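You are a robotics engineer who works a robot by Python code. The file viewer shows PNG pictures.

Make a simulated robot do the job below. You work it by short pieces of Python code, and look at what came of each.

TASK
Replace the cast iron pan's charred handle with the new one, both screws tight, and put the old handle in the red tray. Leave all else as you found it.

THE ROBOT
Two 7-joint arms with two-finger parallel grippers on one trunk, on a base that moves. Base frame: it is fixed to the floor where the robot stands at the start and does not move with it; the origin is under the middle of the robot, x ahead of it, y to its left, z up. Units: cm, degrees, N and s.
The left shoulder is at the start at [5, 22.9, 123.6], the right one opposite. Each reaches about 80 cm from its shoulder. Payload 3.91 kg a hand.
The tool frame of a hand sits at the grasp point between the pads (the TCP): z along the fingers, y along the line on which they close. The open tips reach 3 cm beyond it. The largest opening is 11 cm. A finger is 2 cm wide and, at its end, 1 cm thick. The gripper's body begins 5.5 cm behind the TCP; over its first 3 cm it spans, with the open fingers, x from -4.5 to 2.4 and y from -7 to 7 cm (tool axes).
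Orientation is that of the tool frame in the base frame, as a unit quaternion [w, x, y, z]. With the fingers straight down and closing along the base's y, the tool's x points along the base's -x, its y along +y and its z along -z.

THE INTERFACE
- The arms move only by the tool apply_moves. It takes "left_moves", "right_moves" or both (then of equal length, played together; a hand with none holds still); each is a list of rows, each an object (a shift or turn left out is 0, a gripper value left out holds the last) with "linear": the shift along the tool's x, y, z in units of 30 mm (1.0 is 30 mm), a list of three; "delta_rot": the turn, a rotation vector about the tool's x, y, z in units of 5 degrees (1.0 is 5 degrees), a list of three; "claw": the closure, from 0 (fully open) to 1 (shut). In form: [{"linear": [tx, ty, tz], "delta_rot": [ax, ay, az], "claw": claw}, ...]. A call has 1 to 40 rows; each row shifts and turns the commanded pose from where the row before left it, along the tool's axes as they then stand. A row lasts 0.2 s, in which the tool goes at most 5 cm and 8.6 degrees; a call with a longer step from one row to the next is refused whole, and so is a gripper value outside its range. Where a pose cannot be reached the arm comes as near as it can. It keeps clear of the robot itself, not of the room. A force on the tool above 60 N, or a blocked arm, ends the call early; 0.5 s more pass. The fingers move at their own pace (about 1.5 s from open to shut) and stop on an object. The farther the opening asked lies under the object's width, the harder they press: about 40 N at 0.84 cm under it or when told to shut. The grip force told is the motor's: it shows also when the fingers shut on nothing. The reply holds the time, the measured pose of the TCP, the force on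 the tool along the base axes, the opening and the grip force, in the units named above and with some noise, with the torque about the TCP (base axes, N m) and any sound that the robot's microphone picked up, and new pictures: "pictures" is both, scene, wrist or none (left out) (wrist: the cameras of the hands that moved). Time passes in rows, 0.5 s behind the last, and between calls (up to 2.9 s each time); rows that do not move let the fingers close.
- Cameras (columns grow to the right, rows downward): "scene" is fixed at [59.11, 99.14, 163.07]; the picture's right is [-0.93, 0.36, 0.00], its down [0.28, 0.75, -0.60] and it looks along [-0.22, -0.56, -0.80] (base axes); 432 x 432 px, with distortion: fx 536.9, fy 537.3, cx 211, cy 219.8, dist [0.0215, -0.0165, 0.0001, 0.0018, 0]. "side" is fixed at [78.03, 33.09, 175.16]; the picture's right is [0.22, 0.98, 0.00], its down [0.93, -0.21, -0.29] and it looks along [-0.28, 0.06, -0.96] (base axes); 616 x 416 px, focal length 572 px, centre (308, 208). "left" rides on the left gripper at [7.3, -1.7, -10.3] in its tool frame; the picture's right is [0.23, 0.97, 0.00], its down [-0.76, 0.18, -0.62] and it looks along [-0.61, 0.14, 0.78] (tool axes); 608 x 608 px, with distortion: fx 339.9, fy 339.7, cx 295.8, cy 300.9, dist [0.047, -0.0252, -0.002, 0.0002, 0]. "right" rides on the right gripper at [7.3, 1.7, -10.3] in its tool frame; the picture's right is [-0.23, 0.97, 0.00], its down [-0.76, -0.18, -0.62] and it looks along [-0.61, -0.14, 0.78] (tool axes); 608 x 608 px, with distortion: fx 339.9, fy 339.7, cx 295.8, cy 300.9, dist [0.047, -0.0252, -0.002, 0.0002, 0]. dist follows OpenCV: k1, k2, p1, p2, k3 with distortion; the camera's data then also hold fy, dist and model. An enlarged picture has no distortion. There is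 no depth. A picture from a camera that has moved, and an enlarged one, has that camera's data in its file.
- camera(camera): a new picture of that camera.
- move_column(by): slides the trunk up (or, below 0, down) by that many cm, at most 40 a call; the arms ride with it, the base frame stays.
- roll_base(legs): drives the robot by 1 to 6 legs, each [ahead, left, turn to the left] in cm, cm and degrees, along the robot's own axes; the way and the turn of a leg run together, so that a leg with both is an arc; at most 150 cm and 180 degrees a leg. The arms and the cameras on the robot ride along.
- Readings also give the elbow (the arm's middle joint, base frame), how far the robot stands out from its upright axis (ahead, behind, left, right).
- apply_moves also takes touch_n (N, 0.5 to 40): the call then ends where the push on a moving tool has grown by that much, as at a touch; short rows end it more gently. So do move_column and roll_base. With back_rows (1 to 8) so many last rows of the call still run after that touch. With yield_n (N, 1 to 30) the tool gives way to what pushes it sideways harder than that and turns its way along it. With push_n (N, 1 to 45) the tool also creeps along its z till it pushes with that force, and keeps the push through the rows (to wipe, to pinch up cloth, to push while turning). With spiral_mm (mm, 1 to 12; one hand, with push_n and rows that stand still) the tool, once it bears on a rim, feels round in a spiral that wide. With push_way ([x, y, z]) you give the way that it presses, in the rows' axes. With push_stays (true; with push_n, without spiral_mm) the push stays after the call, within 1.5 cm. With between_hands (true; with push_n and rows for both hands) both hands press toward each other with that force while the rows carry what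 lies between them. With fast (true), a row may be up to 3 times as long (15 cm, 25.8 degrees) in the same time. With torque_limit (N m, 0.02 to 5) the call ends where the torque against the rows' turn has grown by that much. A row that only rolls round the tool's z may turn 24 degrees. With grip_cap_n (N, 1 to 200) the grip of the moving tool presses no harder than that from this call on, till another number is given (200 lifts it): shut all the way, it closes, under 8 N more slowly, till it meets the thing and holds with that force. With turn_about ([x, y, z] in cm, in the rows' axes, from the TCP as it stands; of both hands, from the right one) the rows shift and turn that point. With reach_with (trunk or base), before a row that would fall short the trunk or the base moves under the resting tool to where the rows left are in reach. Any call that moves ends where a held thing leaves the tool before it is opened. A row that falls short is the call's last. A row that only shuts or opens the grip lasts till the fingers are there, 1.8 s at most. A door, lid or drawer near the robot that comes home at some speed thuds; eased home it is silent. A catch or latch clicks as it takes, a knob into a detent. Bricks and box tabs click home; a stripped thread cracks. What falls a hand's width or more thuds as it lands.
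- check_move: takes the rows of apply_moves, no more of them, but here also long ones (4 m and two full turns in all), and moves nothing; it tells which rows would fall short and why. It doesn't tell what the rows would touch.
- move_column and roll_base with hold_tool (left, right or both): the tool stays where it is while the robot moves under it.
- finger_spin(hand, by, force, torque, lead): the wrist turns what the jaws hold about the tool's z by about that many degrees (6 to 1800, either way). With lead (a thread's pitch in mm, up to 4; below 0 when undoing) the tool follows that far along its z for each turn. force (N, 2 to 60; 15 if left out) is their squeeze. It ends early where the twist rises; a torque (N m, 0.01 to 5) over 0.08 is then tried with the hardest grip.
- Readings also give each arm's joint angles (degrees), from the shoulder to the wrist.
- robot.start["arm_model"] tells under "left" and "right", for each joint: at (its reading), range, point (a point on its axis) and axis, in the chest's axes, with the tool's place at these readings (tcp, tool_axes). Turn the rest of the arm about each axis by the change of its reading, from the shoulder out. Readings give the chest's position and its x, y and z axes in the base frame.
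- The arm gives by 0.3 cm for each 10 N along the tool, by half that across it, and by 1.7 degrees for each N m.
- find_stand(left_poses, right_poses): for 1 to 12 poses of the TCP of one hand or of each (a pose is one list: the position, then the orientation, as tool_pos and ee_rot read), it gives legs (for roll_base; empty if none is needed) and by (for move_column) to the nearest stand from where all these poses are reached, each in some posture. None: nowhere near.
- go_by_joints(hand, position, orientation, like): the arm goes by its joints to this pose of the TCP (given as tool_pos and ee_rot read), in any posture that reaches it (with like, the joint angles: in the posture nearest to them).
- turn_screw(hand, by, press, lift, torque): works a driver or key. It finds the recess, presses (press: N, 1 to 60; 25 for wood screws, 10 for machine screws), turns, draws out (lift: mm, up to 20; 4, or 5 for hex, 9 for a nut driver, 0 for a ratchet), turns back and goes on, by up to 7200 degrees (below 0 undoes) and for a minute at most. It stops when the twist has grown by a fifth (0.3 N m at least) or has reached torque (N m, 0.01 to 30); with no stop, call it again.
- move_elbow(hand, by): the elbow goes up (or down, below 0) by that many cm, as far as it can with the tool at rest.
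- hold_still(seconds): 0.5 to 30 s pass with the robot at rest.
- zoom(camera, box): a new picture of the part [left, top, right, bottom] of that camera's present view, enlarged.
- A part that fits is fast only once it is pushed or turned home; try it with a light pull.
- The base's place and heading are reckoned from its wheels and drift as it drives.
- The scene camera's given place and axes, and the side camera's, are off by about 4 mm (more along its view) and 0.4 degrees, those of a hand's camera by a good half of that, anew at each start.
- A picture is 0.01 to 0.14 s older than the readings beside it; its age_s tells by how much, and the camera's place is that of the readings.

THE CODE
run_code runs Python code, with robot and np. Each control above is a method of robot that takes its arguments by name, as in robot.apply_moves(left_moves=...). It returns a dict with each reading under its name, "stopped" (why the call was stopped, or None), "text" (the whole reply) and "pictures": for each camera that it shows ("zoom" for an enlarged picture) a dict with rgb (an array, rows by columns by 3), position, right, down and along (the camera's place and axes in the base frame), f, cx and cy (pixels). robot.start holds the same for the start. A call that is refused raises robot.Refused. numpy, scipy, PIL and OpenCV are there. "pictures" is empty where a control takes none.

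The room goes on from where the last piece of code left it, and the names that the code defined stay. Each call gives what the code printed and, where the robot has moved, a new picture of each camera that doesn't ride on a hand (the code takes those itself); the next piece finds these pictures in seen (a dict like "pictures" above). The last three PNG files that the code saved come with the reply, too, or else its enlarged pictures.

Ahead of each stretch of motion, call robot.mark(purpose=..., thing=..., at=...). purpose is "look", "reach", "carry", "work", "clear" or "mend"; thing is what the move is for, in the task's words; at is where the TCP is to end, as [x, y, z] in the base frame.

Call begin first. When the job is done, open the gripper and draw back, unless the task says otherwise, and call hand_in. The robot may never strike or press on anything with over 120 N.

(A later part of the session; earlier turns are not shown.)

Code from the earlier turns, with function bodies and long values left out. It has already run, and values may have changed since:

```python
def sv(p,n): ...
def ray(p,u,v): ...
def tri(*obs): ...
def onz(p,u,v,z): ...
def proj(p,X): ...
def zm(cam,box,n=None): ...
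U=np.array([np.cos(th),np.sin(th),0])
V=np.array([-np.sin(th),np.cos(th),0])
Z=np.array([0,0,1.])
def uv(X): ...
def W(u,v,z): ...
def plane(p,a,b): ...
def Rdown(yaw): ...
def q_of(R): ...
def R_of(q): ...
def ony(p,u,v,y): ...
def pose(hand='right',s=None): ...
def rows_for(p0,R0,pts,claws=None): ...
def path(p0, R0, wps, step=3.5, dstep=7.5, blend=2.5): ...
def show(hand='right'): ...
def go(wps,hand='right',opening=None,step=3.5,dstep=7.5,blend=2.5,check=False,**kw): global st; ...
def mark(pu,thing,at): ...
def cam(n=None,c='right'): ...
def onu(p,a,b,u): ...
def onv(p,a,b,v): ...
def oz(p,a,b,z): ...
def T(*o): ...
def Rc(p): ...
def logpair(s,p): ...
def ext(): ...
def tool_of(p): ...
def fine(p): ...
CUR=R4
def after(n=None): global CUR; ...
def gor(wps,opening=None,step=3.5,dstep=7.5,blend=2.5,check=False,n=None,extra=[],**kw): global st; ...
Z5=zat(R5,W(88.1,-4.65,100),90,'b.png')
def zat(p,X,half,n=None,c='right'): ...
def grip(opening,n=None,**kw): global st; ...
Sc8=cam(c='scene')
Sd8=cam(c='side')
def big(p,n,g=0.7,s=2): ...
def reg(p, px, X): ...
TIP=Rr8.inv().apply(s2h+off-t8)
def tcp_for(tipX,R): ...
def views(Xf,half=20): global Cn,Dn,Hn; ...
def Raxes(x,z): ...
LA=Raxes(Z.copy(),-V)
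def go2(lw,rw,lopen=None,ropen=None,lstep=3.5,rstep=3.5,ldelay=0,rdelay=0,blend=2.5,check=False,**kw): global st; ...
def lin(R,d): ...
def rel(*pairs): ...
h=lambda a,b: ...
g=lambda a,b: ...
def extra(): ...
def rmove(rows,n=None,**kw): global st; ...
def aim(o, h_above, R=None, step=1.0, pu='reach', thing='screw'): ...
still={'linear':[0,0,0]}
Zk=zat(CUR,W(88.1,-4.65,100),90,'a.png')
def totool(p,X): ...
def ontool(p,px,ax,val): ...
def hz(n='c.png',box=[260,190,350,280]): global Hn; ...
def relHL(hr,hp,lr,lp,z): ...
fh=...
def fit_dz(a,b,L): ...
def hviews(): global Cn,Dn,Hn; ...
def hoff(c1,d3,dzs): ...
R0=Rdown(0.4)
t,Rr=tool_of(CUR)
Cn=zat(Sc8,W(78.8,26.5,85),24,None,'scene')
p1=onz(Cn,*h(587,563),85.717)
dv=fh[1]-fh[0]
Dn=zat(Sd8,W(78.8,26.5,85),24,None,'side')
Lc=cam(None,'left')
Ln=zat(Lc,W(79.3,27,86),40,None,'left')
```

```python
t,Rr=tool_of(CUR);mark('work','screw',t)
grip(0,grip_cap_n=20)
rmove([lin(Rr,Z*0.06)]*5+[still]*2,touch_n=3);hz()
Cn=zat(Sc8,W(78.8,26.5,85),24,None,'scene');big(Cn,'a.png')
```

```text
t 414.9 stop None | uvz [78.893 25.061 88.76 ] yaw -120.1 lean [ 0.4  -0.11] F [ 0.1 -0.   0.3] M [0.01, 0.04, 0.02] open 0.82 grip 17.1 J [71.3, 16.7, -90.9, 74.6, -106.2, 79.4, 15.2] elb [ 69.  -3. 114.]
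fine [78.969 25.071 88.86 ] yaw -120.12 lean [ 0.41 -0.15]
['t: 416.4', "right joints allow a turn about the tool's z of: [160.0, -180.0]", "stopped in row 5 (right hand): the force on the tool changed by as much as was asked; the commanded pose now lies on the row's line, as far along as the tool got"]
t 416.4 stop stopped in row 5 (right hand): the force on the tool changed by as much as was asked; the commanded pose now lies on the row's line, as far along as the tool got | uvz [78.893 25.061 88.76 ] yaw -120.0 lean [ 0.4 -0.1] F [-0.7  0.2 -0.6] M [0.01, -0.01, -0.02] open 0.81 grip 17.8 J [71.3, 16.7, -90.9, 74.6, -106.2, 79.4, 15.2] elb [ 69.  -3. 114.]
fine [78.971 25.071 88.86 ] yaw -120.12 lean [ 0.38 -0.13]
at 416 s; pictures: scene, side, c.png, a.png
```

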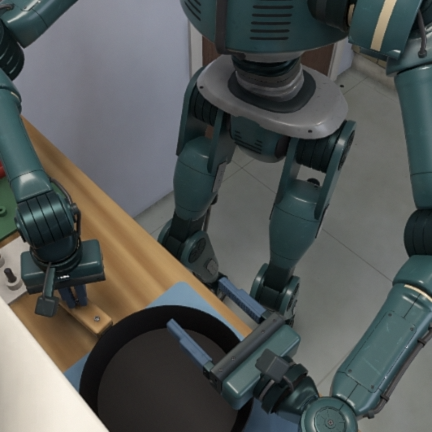

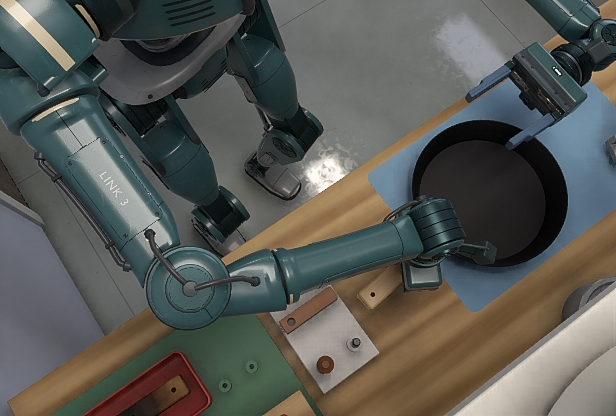

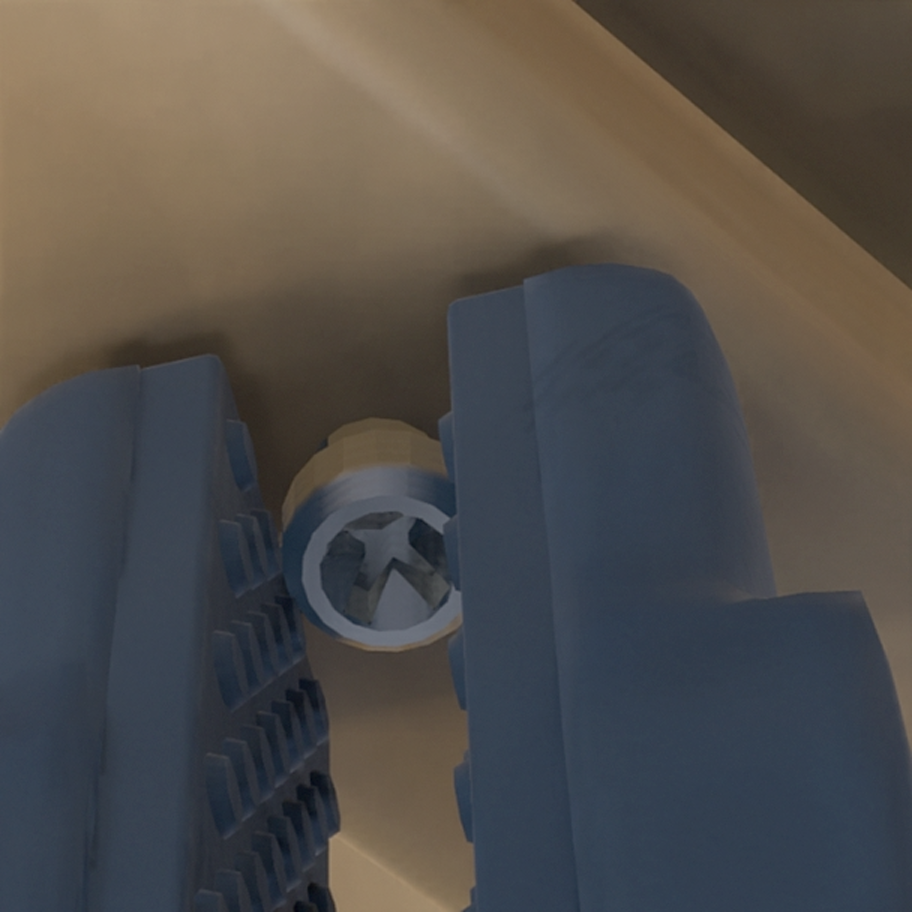

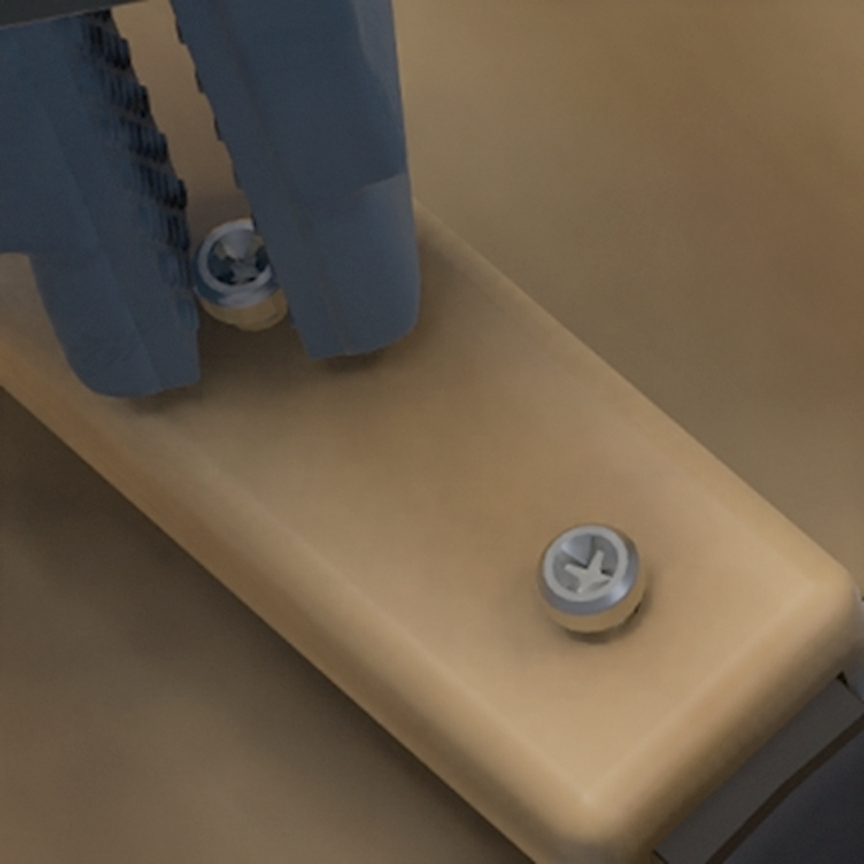

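```python
t,Rr=tool_of(CUR)
mark('clear','screw',t+Z*3)
grip(1.9,grip_cap_n=200)
tg=W(87.9,-4.95,108.5)
mark('reach','screwdriver',W(87.9,-4.95,99.85))
gor([(t+Z*3.5,Rr),(W(80,15,102),Rdown(-70)),(W(84.5,2.5,109.8),Rdown(-15)),(tg+Z*1,R0),(tg,R0)],opening=6.0,dstep=8.3,blend=1.5)
Zk2=zat(CUR,W(88.1,-4.65,100),90,'c.png')
Cn=zat(Sc8,W(78.8,26.5,85),24,None,'scene');big(Cn,'a.png');Dn=zat(Sd8,W(78.8,26.5,85),24,None,'side');big(Dn,'b.png')
```

```text
t 417.0 stop None | uvz [78.906 25.067 88.77 ] yaw -120.0 lean [0.36 0.  ] F [-0.1  0.1  0. ] M [0.01, -0.01, 0.0] open 1.92 grip 0.0 J [71.3, 16.7, -90.9, 74.6, -106.2, 79.4, 15.2] elb [ 69.  -3. 114.]
fine [78.981 25.069 88.866] yaw -120.12 lean [ 0.39 -0.12]
t 420.9 stop None | uvz [ 88.072  -4.996 108.49 ] yaw 0.7 lean [-0.25  0.51] F [ 0.7 -1.2 -1.1] M [-0.03, 0.0, -0.02] open 5.99 grip 0.1 J [88.8, 57.5, -81.3, 82.7, -91.0, 97.4, -140.2] elb [ 64. -23. 123.]
fine [ 88.007  -5.013 108.424] yaw 0.75 lean [-0.19  0.46]
at 421 s; pictures: scene, side, c.png, a.png, b.png
```

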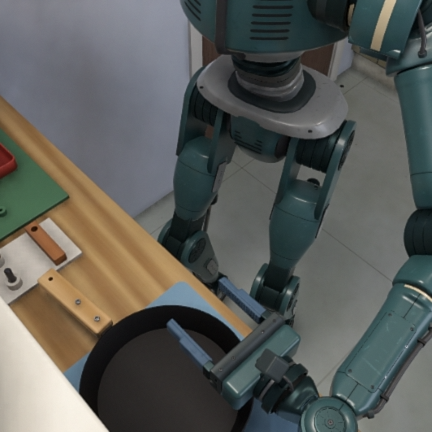

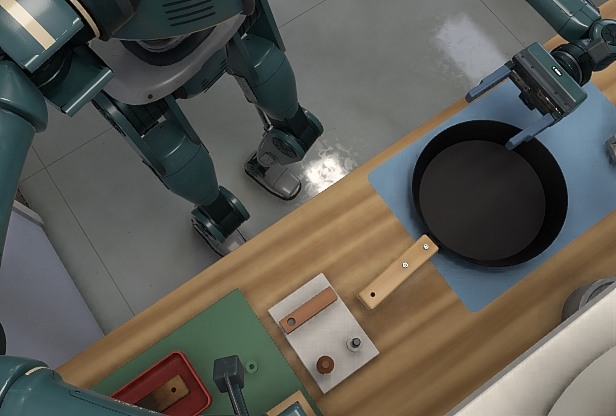

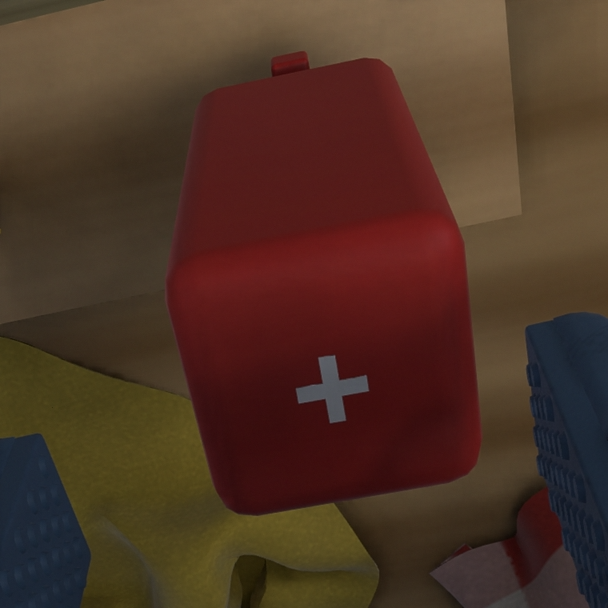

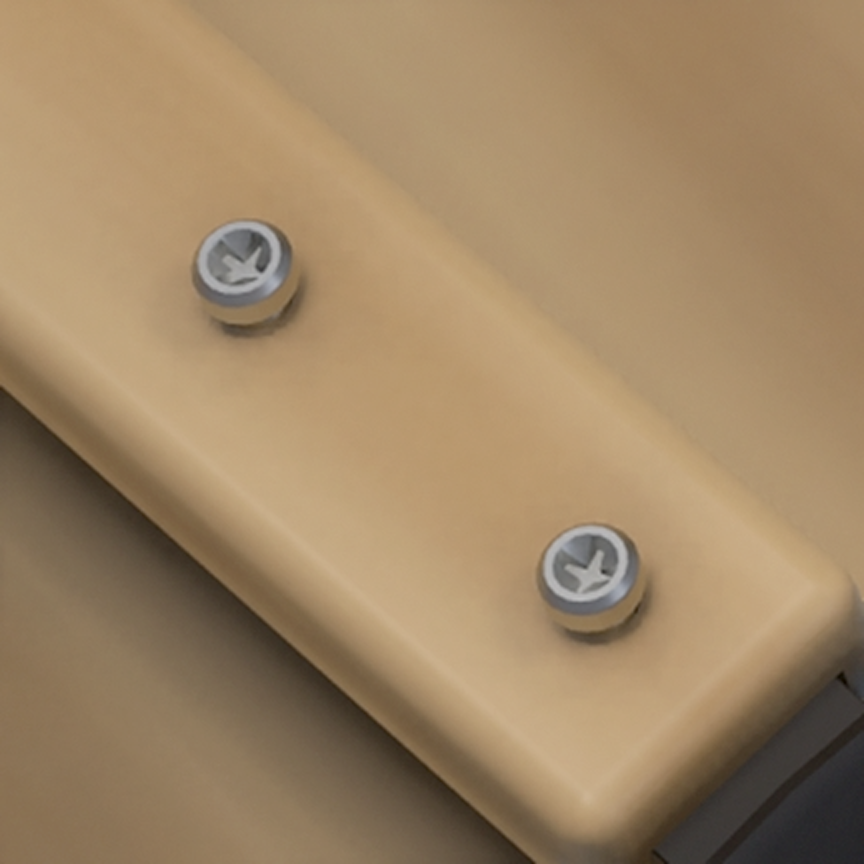

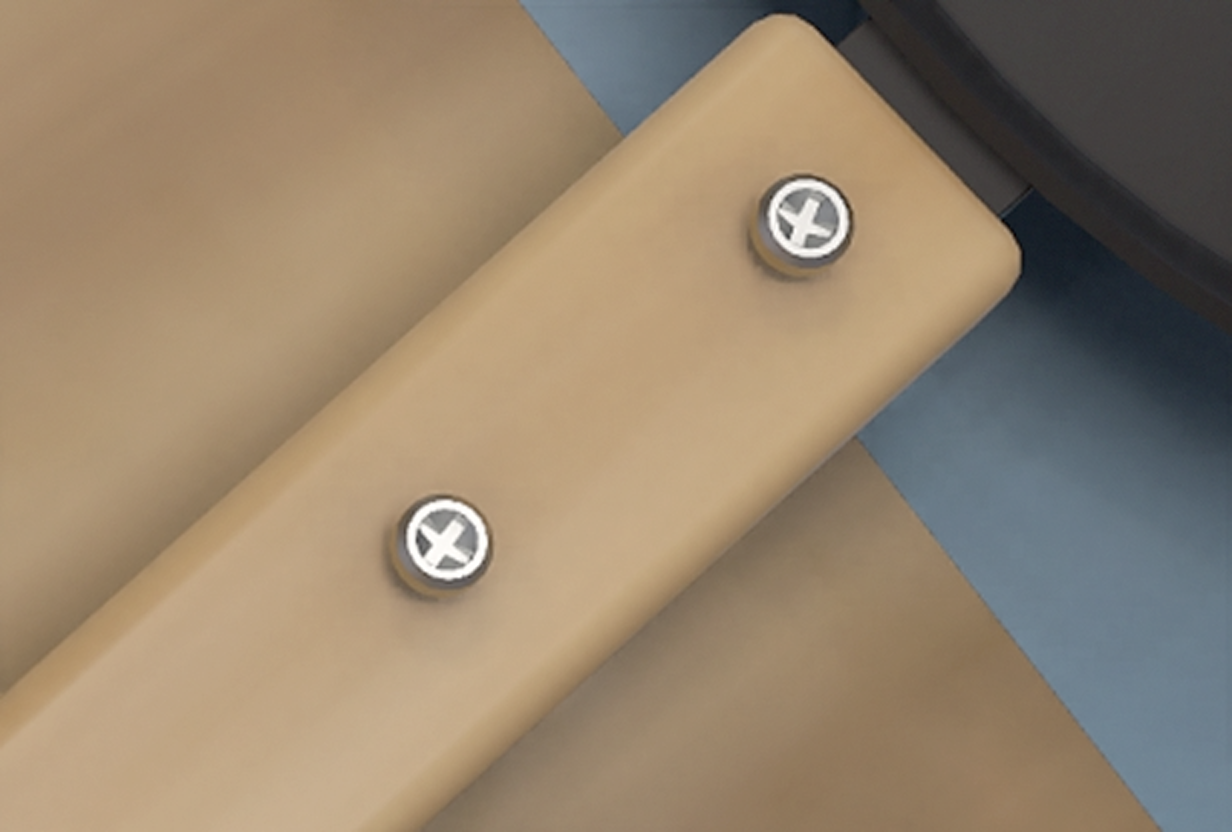

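```python
S1F=tri((Cn,*h(587,563)),(Dn,*h(807,217)))[0];S2F=tri((Cn,*h(240,256)),(Dn,*h(447,539)))[0];print(uv(S1F),uv(S2F))
t,Rr=tool_of(CUR);q=ontool(Zk2,(332,388),2,4.4);top=t+Rr.apply(q-[0.08,0.125,0]);print(q,uv(top))
print('earlier',[uv(tool_of(p)[0]+tool_of(p)[1].apply(ontool(p,px,2,tool_of(p)[0][2]-104.04)-[0.08,0.125,0])) for p,px in [(Z5,(300,387)),(Zk,(305,398))]])
a,b=oz(Zk2,297,396,104.04),oz(Zk2,368,383,104.04);yd=np.degrees(np.arctan2(-(b-a)[0],(b-a)[1]));print(yd)
ut=uv(top);tg=W(0.75*ut[0]+0.25*88.2,0.75*ut[1]+0.25*-4.9,99.85);print(uv(tg))
mark('reach','screwdriver',tg)
gor([(tg+Z*5.5,R0),(tg,R0)],step=2.5,extra=[still,{'claw':1.0}],grip_cap_n=200,n='a.png');PG3=tool_of(CUR)
```

```text
[78.519 28.883 85.697] [79.025 24.288 85.743]
[0.154 0.7   4.4  ] [ 87.911  -4.404 104.029]
earlier [array([ 87.878,  -4.745, 104.039]), array([ 87.985,  -4.765, 104.04 ])]
-1.3010100638577646
[87.983 -4.528 99.85 ]
t 423.1 stop None | uvz [88.086 -4.667 99.7  ] yaw 0.1 lean [-0.13 -0.09] F [ 0.5 -0.4  0.4] M [0.02, -0.03, -0.01] open 4.24 grip 39.9 J [81.7, 56.9, -86.3, 82.7, -94.1, 86.5, -139.0] elb [ 64. -23. 121.]
fine [88.021 -4.764 99.737] yaw 0.22 lean [-0.21 -0.16]
at 423 s; pictures: scene, side, a.png
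```

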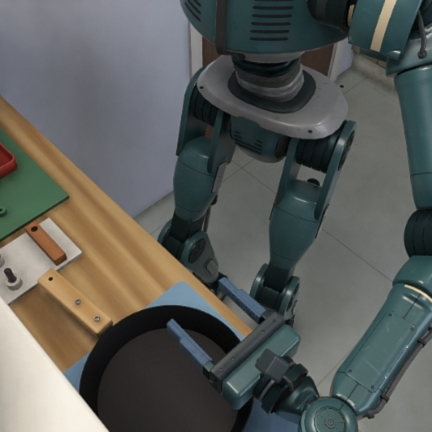

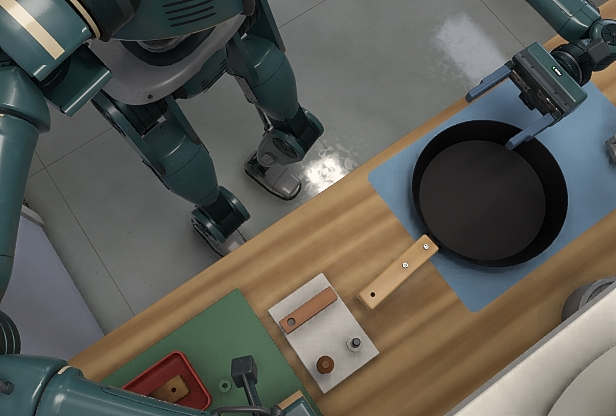

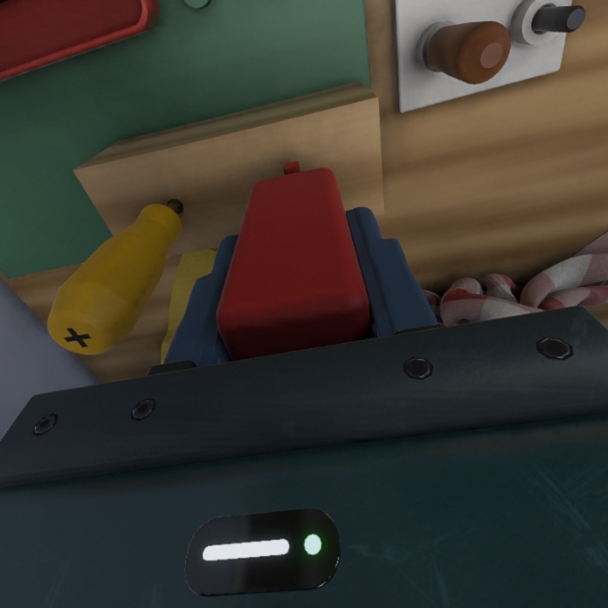

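```python
t,Rr=PG3
mark('carry','screwdriver',W(78.8,25.1,108.4))
go2([(W(78.5,38,100),LA),(W(79.6,34.5,100),LA)],[(t+Z*10,Rr),(W(78.8,0,109.5),Rdown(0)),(W(78.8,25.1,108.4),Rdown(0))],ldelay=7,lstep=3,blend=1.5)
La2=cam(None,'left');Lz=zm('left',[200,150,400,350],'a.png')
Cn=zat(Sc8,S2F+Z*2,26,None,'scene');big(Cn,'b.png');Hn=zm('right',[276,120,326,170]);big(Hn,'c.png',0.6,1.5);Dn=zat(Sd8,S2F+Z*2,22,None,'side')
```

```text
t 426.4 stop None | uvz [79.655 34.503 99.95 ] yaw 34.1 lean [  0.19 -57.3 ] F [ 0.2  0.1 -0.5] M [0.01, 0.0, 0.01] open 8.0 grip 0.2 J [51.0, 12.5, -40.8, 41.4, 128.0, -90.2, 82.4] elb [ 50.  52. 106.]
t 426.4 stop None | uvz [ 78.876  25.607 108.2  ] yaw -0.3 lean [ 0.2  -0.16] F [ 0.   0.3 -3.2] M [0.01, -0.02, 0.04] open 4.24 grip 40.1 J [90.4, 18.3, -83.9, 81.6, -90.8, 96.3, -101.0] elb [ 71.  -4. 124.]
fine [ 78.947  25.512 108.219] yaw -0.31 lean [ 0.34 -0.21]
at 426 s; pictures: scene, side, a.png, b.png, c.png
```

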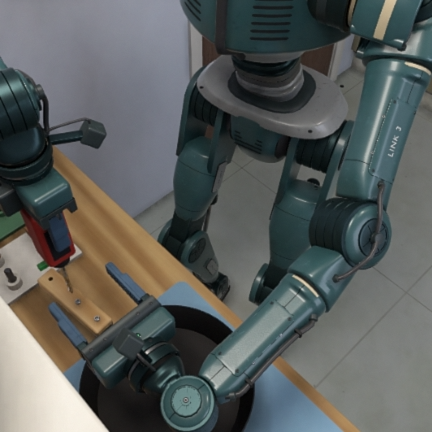

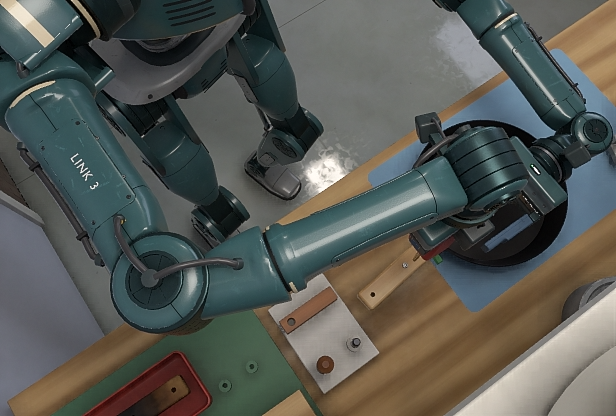

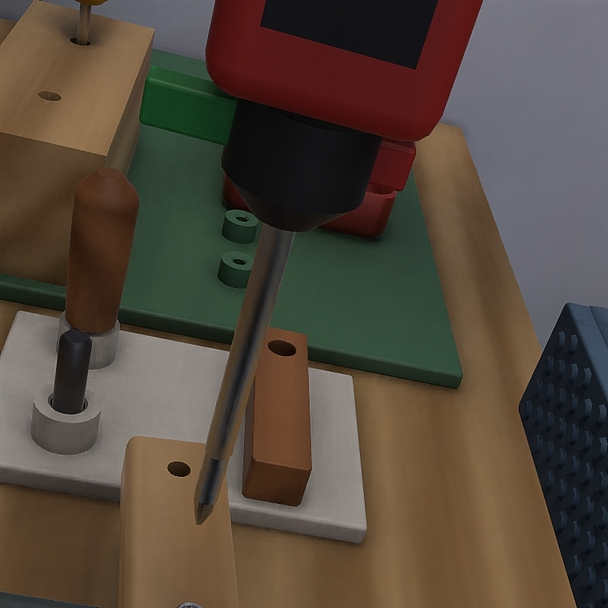

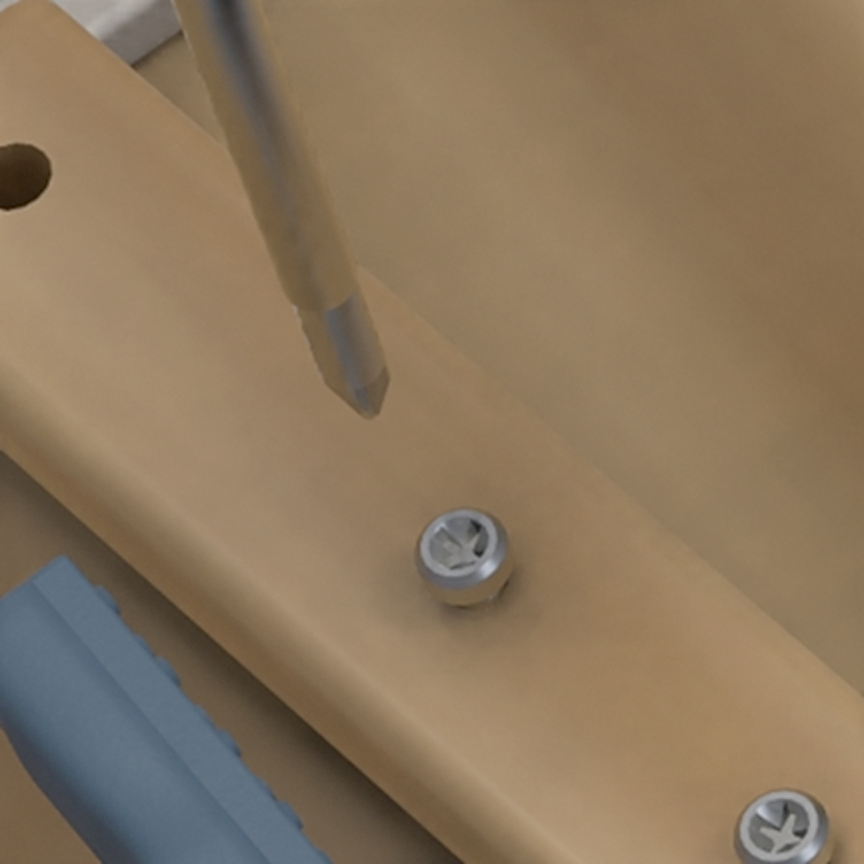

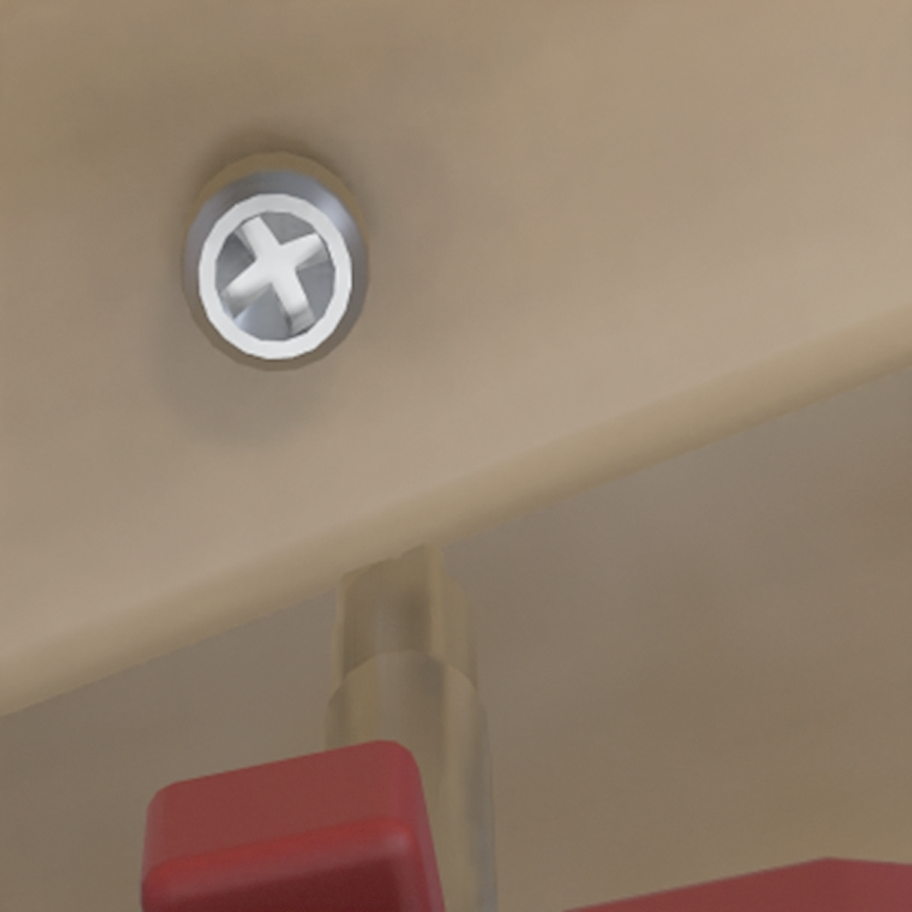

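```python
ge=onv(Lz,143,102,25.9);re_=onv(Lz,410,170,25.9);print(ge,re_)
axu=re_[0]+2.0;print('axis',axu)
u0=ge[0]-4+0.8;print('enter',u0,'near face',u0-4,'red end',re_[0])
assert u0-4<re_[0]-0.8
mark('reach',"screwdriver's direction bar",W(u0,27,100))
go([(W(u0,30,99.9),LA),(W(u0,27,99.9),LA)],hand='left',step=2.2)
tot=uv(pose('left')[0])[0]+4-(axu+1.85);print('push',tot)
n=int(round((tot-0.5)/0.13))
mark('work',"screwdriver's direction bar",W(u0-tot,27,100))
rows=[lin(LA,-U*0.25)]*2+[lin(LA,-U*0.13)]*n+[lin(LA,U*0.8)]*2
st=robot.apply_moves(left_moves=rows,touch_n=7,back_rows=2);show('left');extra();after()
Lz=zm('left',[150,130,450,430],'a.png');Hn=zm('right',[276,120,326,170]);big(Hn,'c.png',0.6,1.5)
```

```text
[ 82.623  25.9   100.041] [77.437 25.9   99.892]
axis 79.43740801251809
enter 79.42318805838444 near face 75.42318805838444 red end 77.43740801251809
t 427.6 stop None | uvz [ 79.439  26.868 100.   ] yaw 124.0 lean [  0.08 -57.3 ] F [-1.1  0.2  0.3] M [0.0, -0.02, 0.0] open 8.0 grip 0.1 J [48.0, 8.7, -44.2, 49.7, 127.1, -80.0, 85.5] elb [ 50.  50. 104.]
push 2.151955761431836
t 431.6 stop None | uvz [ 78.864  26.992 100.   ] yaw 0.0 lean [ -0.1 -57.3] F [-0.4  1.1  0.6] M [0.04, -0.02, 0.0] open 8.0 grip 0.1 J [46.5, 9.7, -43.8, 52.4, 126.6, -79.4, 86.4] elb [ 49.  50. 104.]
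['t: 431.6', "left joints allow a turn about the tool's z of: [260.0, -90.0]", 'heard: click']
t 431.6 stop None | uvz [ 78.876  25.553 108.22 ] yaw -0.3 lean [ 0.22 -0.04] F [ 0.7  0.7 -2.9] M [0.0, 0.04, -0.01] open 4.24 grip 40.1 J [90.4, 18.4, -83.9, 81.7, -90.8, 96.3, -101.0] elb [ 71.  -4. 124.]
fine [ 78.875  25.497 108.138] yaw -0.21 lean [ 0.27 -0.09]
at 432 s; pictures: scene, side, a.png, c.png
```

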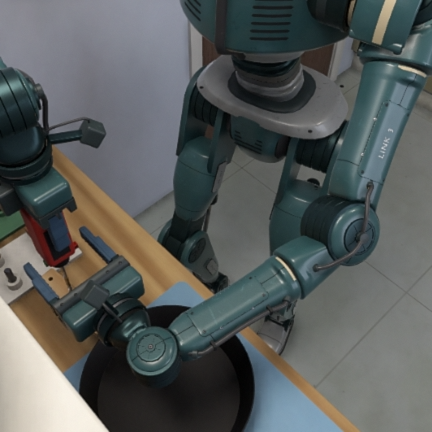

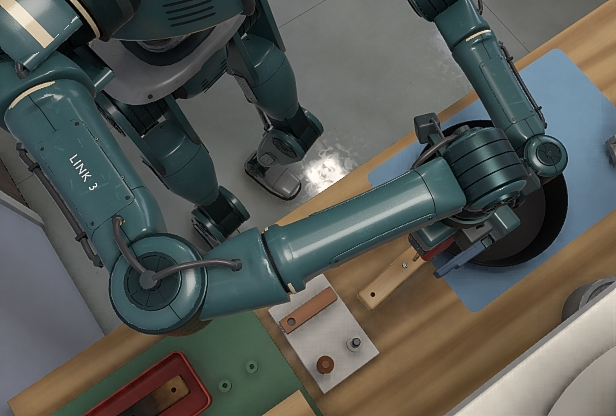

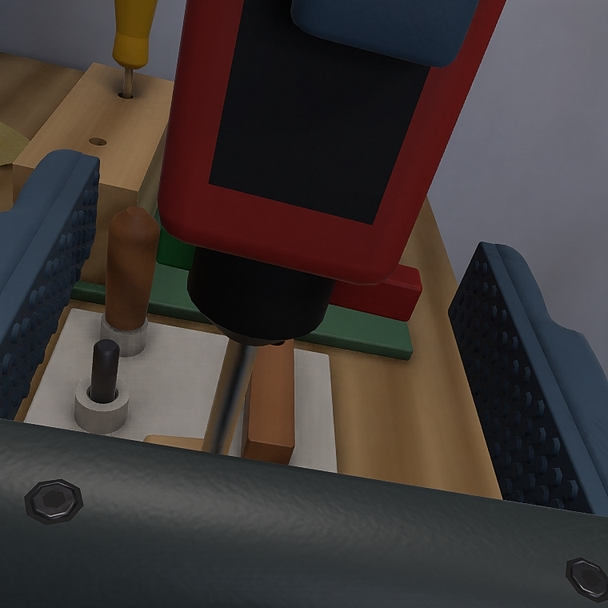

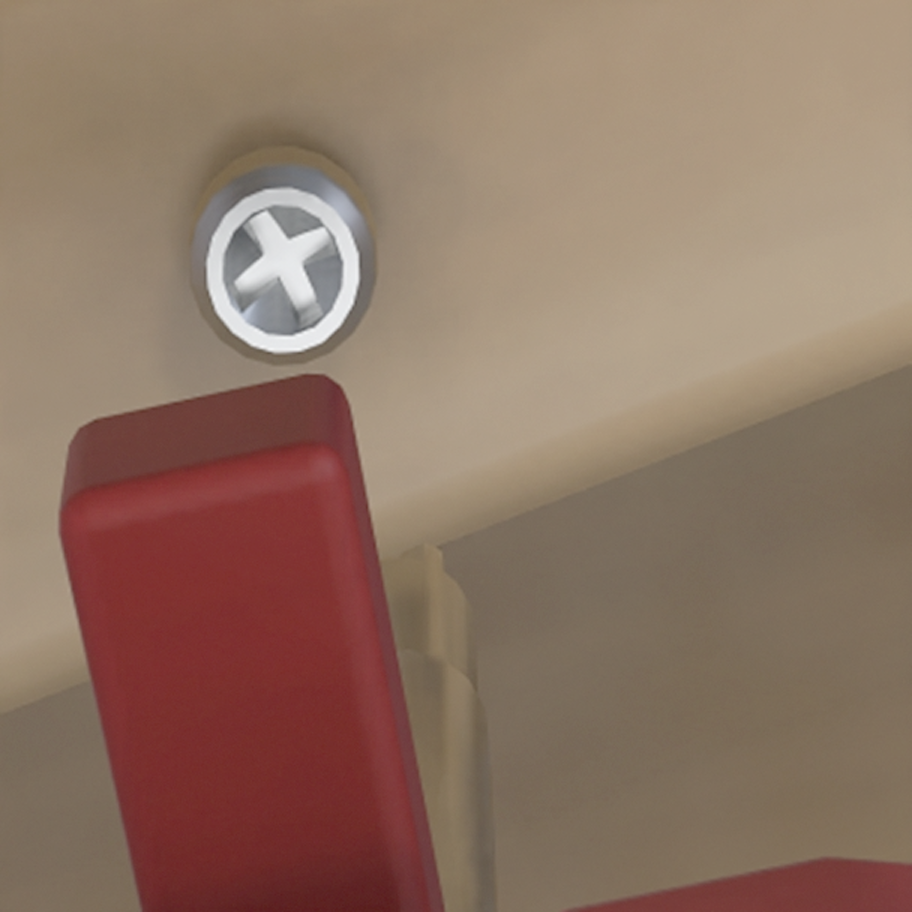

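```python
Xh=onz(Hn,*g(283,270),86.25)
o1=rel((Cn,h(458,543),h(372,416),S2F),(Hn,g(283,270),g(403,578),Xh));print(o1)
t,Rr=tool_of(CUR);tip=t+Rr.apply(TIP)-W(*o1[0])+Z*0.65;tg=tcp_for(tip,Rdown(0));print(uv(tg))
LD=Raxes(-V,-Z);Lm=Raxes(Z-V,-V-Z)
lw=[(W(79,34,100),LA),(W(77,43,96),Lm),(W(76,46.5,88),LD),(W(76,46.5,85),LD)]
go2(lw,[(tg,Rdown(0))],rdelay=4,rstep=1.0,check=True)
```

```text
(array([0.464, 0.478, 3.695]), [0.04, 0.04])
[ 78.499  24.989 105.095]
15 every row is in reach
at 432 s; pictures: scene, side
```

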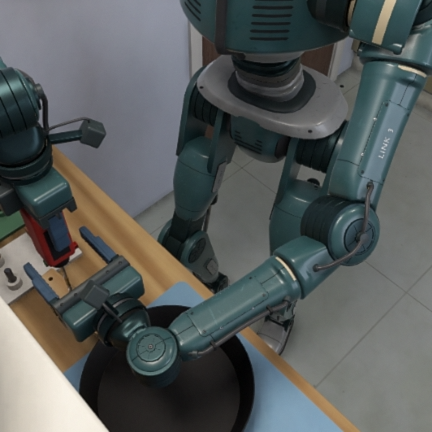

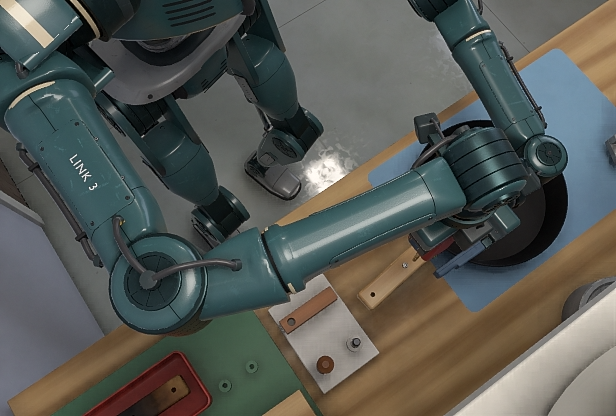

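```python
mark('reach','pan',W(76,46.5,83.9))
go2(lw,[(tg,Rdown(0))],rdelay=4,rstep=1.0)
mark('work','pan',W(76,46.5,83.9))
st=robot.apply_moves(left_moves=[lin(LD,-Z*0.3)]*9,touch_n=3);show('left');extra()
st=robot.apply_moves(left_moves=[still]*5,push_n=12,push_stays=True);show('left');extra();after()
views(S2F+Z*1)
```

```text
t 435.0 stop None | uvz [75.953 46.374 84.97 ] yaw 89.9 lean [-0.19  0.29] F [-0.8 -0.1  0.2] M [0.02, -0.01, -0.03] open 8.0 grip 0.0 J [61.8, 25.8, -79.4, 69.5, 66.9, -79.5, 118.0] elb [ 49.  58. 110.]
t 435.0 stop None | uvz [ 78.403  24.784 105.36 ] yaw 0.1 lean [0.36 0.05] F [ 0.2  0.7 -3. ] M [-0.01, 0.05, 0.02] open 4.24 grip 39.9 J [87.7, 20.1, -85.3, 84.3, -92.8, 93.6, -100.7] elb [ 71.  -4. 122.]
fine [ 78.43   24.858 105.287] yaw 0.18 lean [ 0.27 -0.01]
t 436.9 stop stopped in row 7 (left hand): the force on the tool changed by as much as was asked; the commanded pose now lies on the row's line, as far along as the tool got | uvz [75.914 46.412 83.4  ] yaw 90.0 lean [0.1  0.06] F [-0.3  0.   0.3] M [-0.03, -0.04, 0.02] open 8.0 grip 0.1 J [60.5, 25.1, -79.4, 67.7, 66.1, -77.8, 117.2] elb [ 49.  58. 110.]
['t: 436.9', "left joints allow a turn about the tool's z of: [290.0, -60.0]", "stopped in row 7 (left hand): the force on the tool changed by as much as was asked; the commanded pose now lies on the row's line, as far along as the tool got"]
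t 438.1 stop None | uvz [75.959 46.469 83.44 ] yaw 89.9 lean [0.1  0.06] F [-4.  -0.3 13.1] M [-0.02, 0.04, -0.01] open 7.99 grip 0.1 J [60.4, 24.8, -79.2, 67.0, 66.1, -77.8, 116.8] elb [ 49.  58. 110.]
['t: 438.1', "left joints allow a turn about the tool's z of: [290.0, -60.0]"]
t 438.1 stop None | uvz [ 78.388  24.747 105.33 ] yaw 0.1 lean [0.36 0.05] F [-0.1  0.2 -3. ] M [0.02, 0.0, -0.01] open 4.23 grip 39.8 J [87.6, 20.1, -85.3, 84.3, -92.9, 93.6, -100.7] elb [ 71.  -4. 122.]
fine [ 78.294  24.774 105.345] yaw 0.12 lean [ 0.33 -0.05]
at 438 s; pictures: scene, side, a.png, b.png, c.png
```

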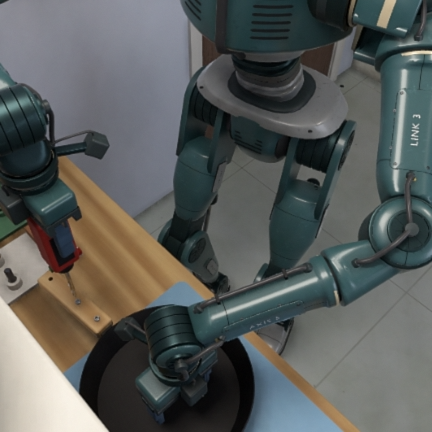

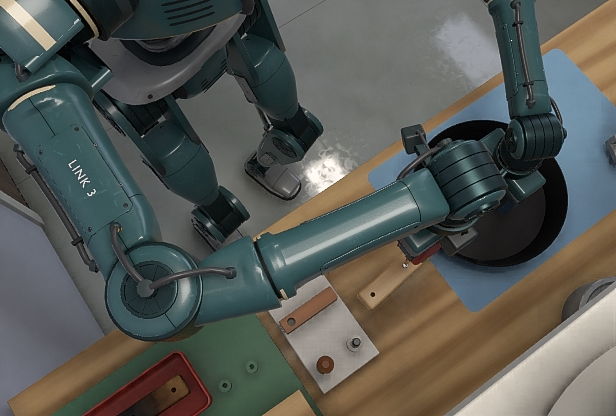

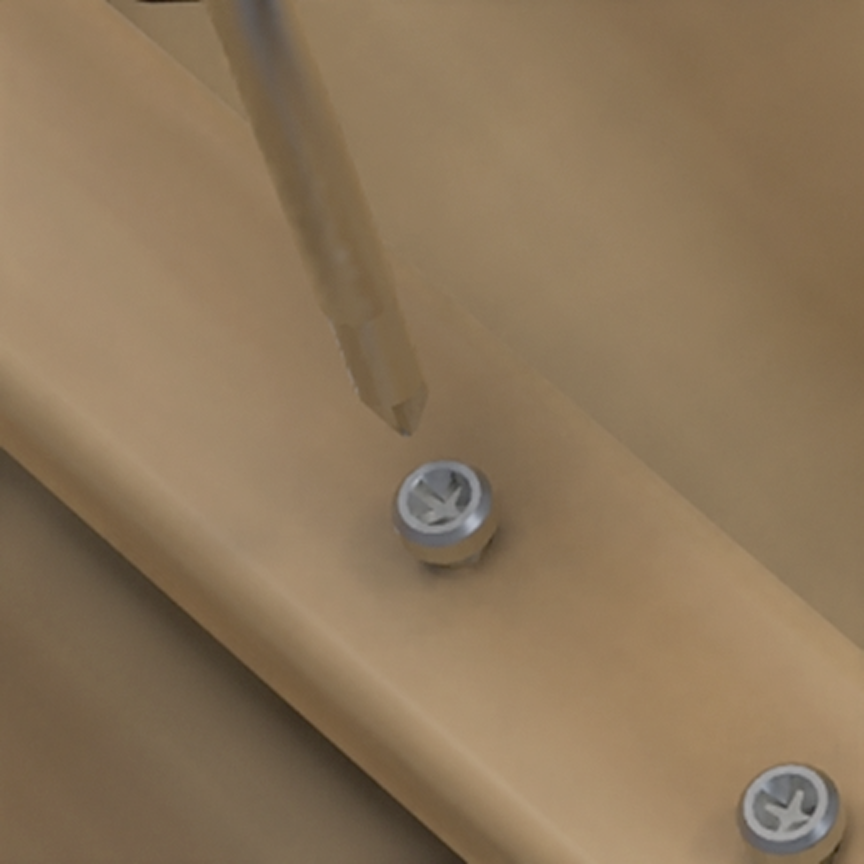

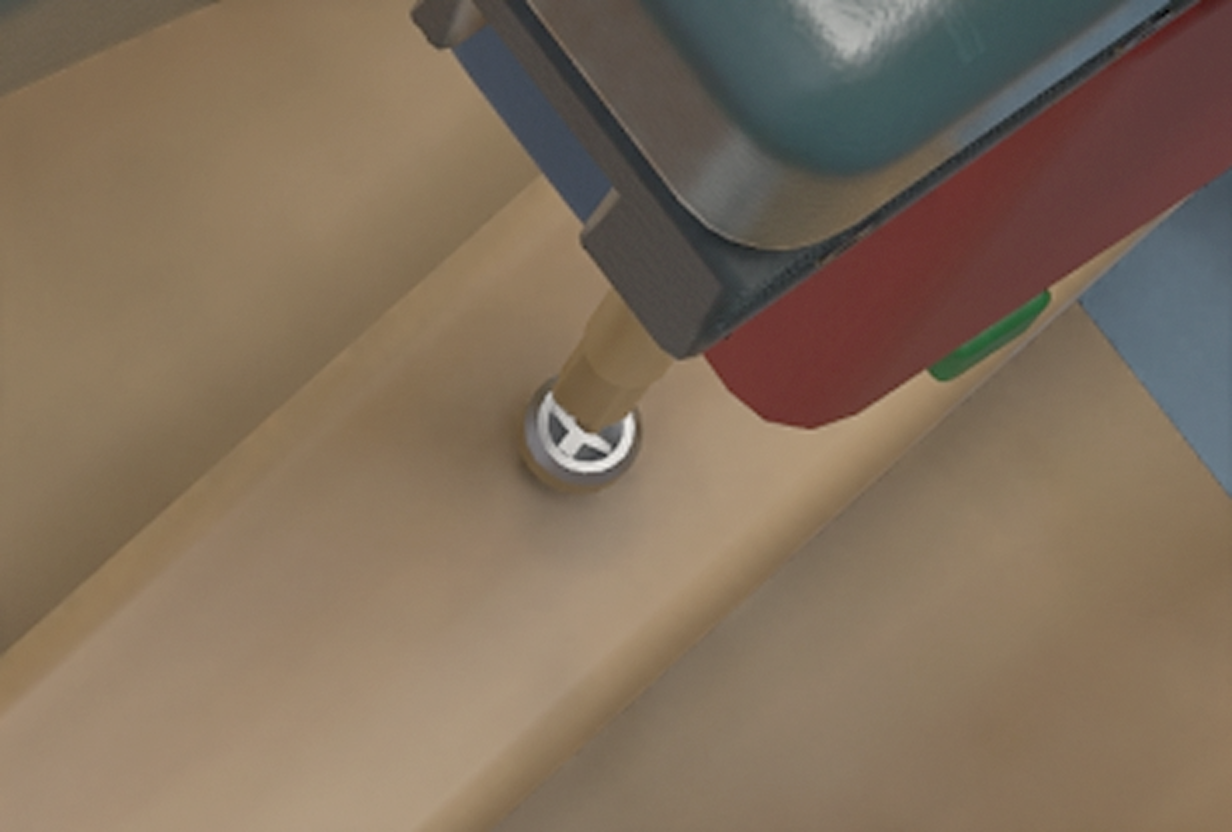

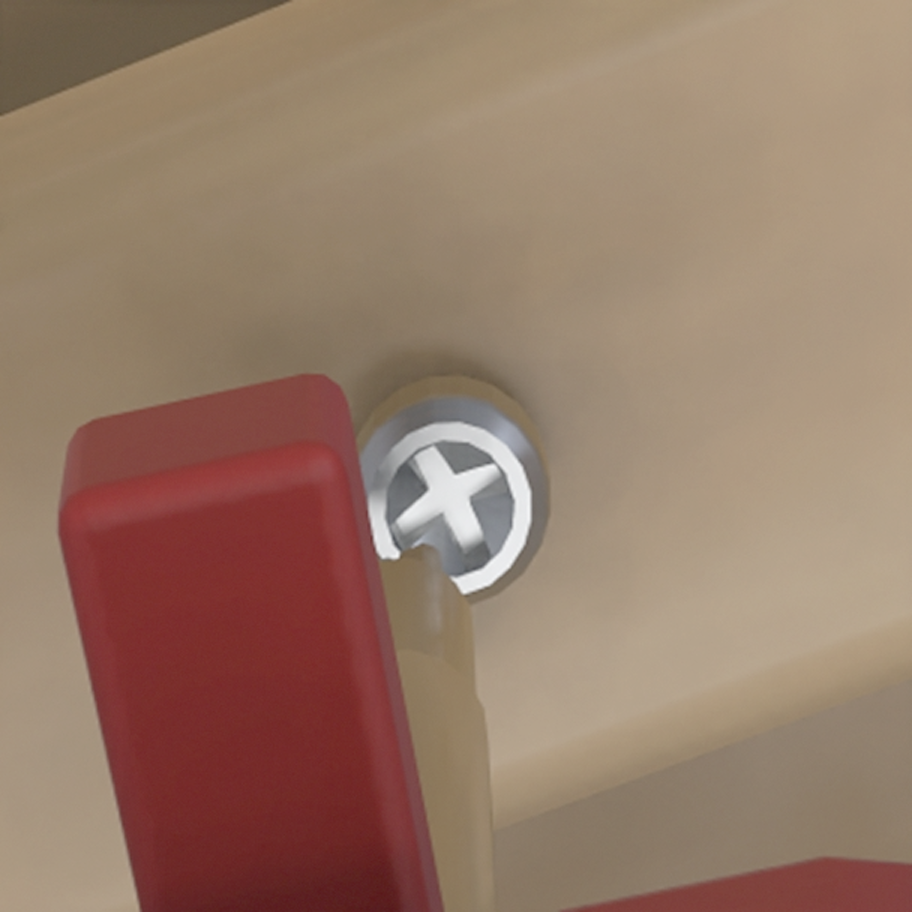

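```python
Xh=onz(Hn,*g(450,509),86.25)
o1=rel((Cn,h(439,497),h(406,434),S2F),(Hn,g(450,509),g(403,578),Xh),(Dn,h(587,428),h(580,412),S2F));print(o1)
TIP=np.array([-0.35,0.1,18.4])
aim(o1[0],0.35,R=Rdown(-37))
views(S2F+Z*1)
```

```text
(array([-0.025, -0.206,  0.909]), [0.03, 0.02, 0.043])
t 440.1 stop None | uvz [ 78.52   25.233 104.83 ] yaw -36.7 lean [-0.06 -0.1 ] F [ 0.8  0.6 -4. ] M [0.01, 0.01, 0.01] open 4.23 grip 39.5 J [86.7, 19.0, -85.0, 82.6, -93.5, 93.7, -64.5] elb [ 71.  -4. 122.]
fine [ 78.653  25.285 104.745] yaw -36.75 lean [-0.15 -0.05]
at 440 s; pictures: scene, side, a.png, b.png, c.png
```

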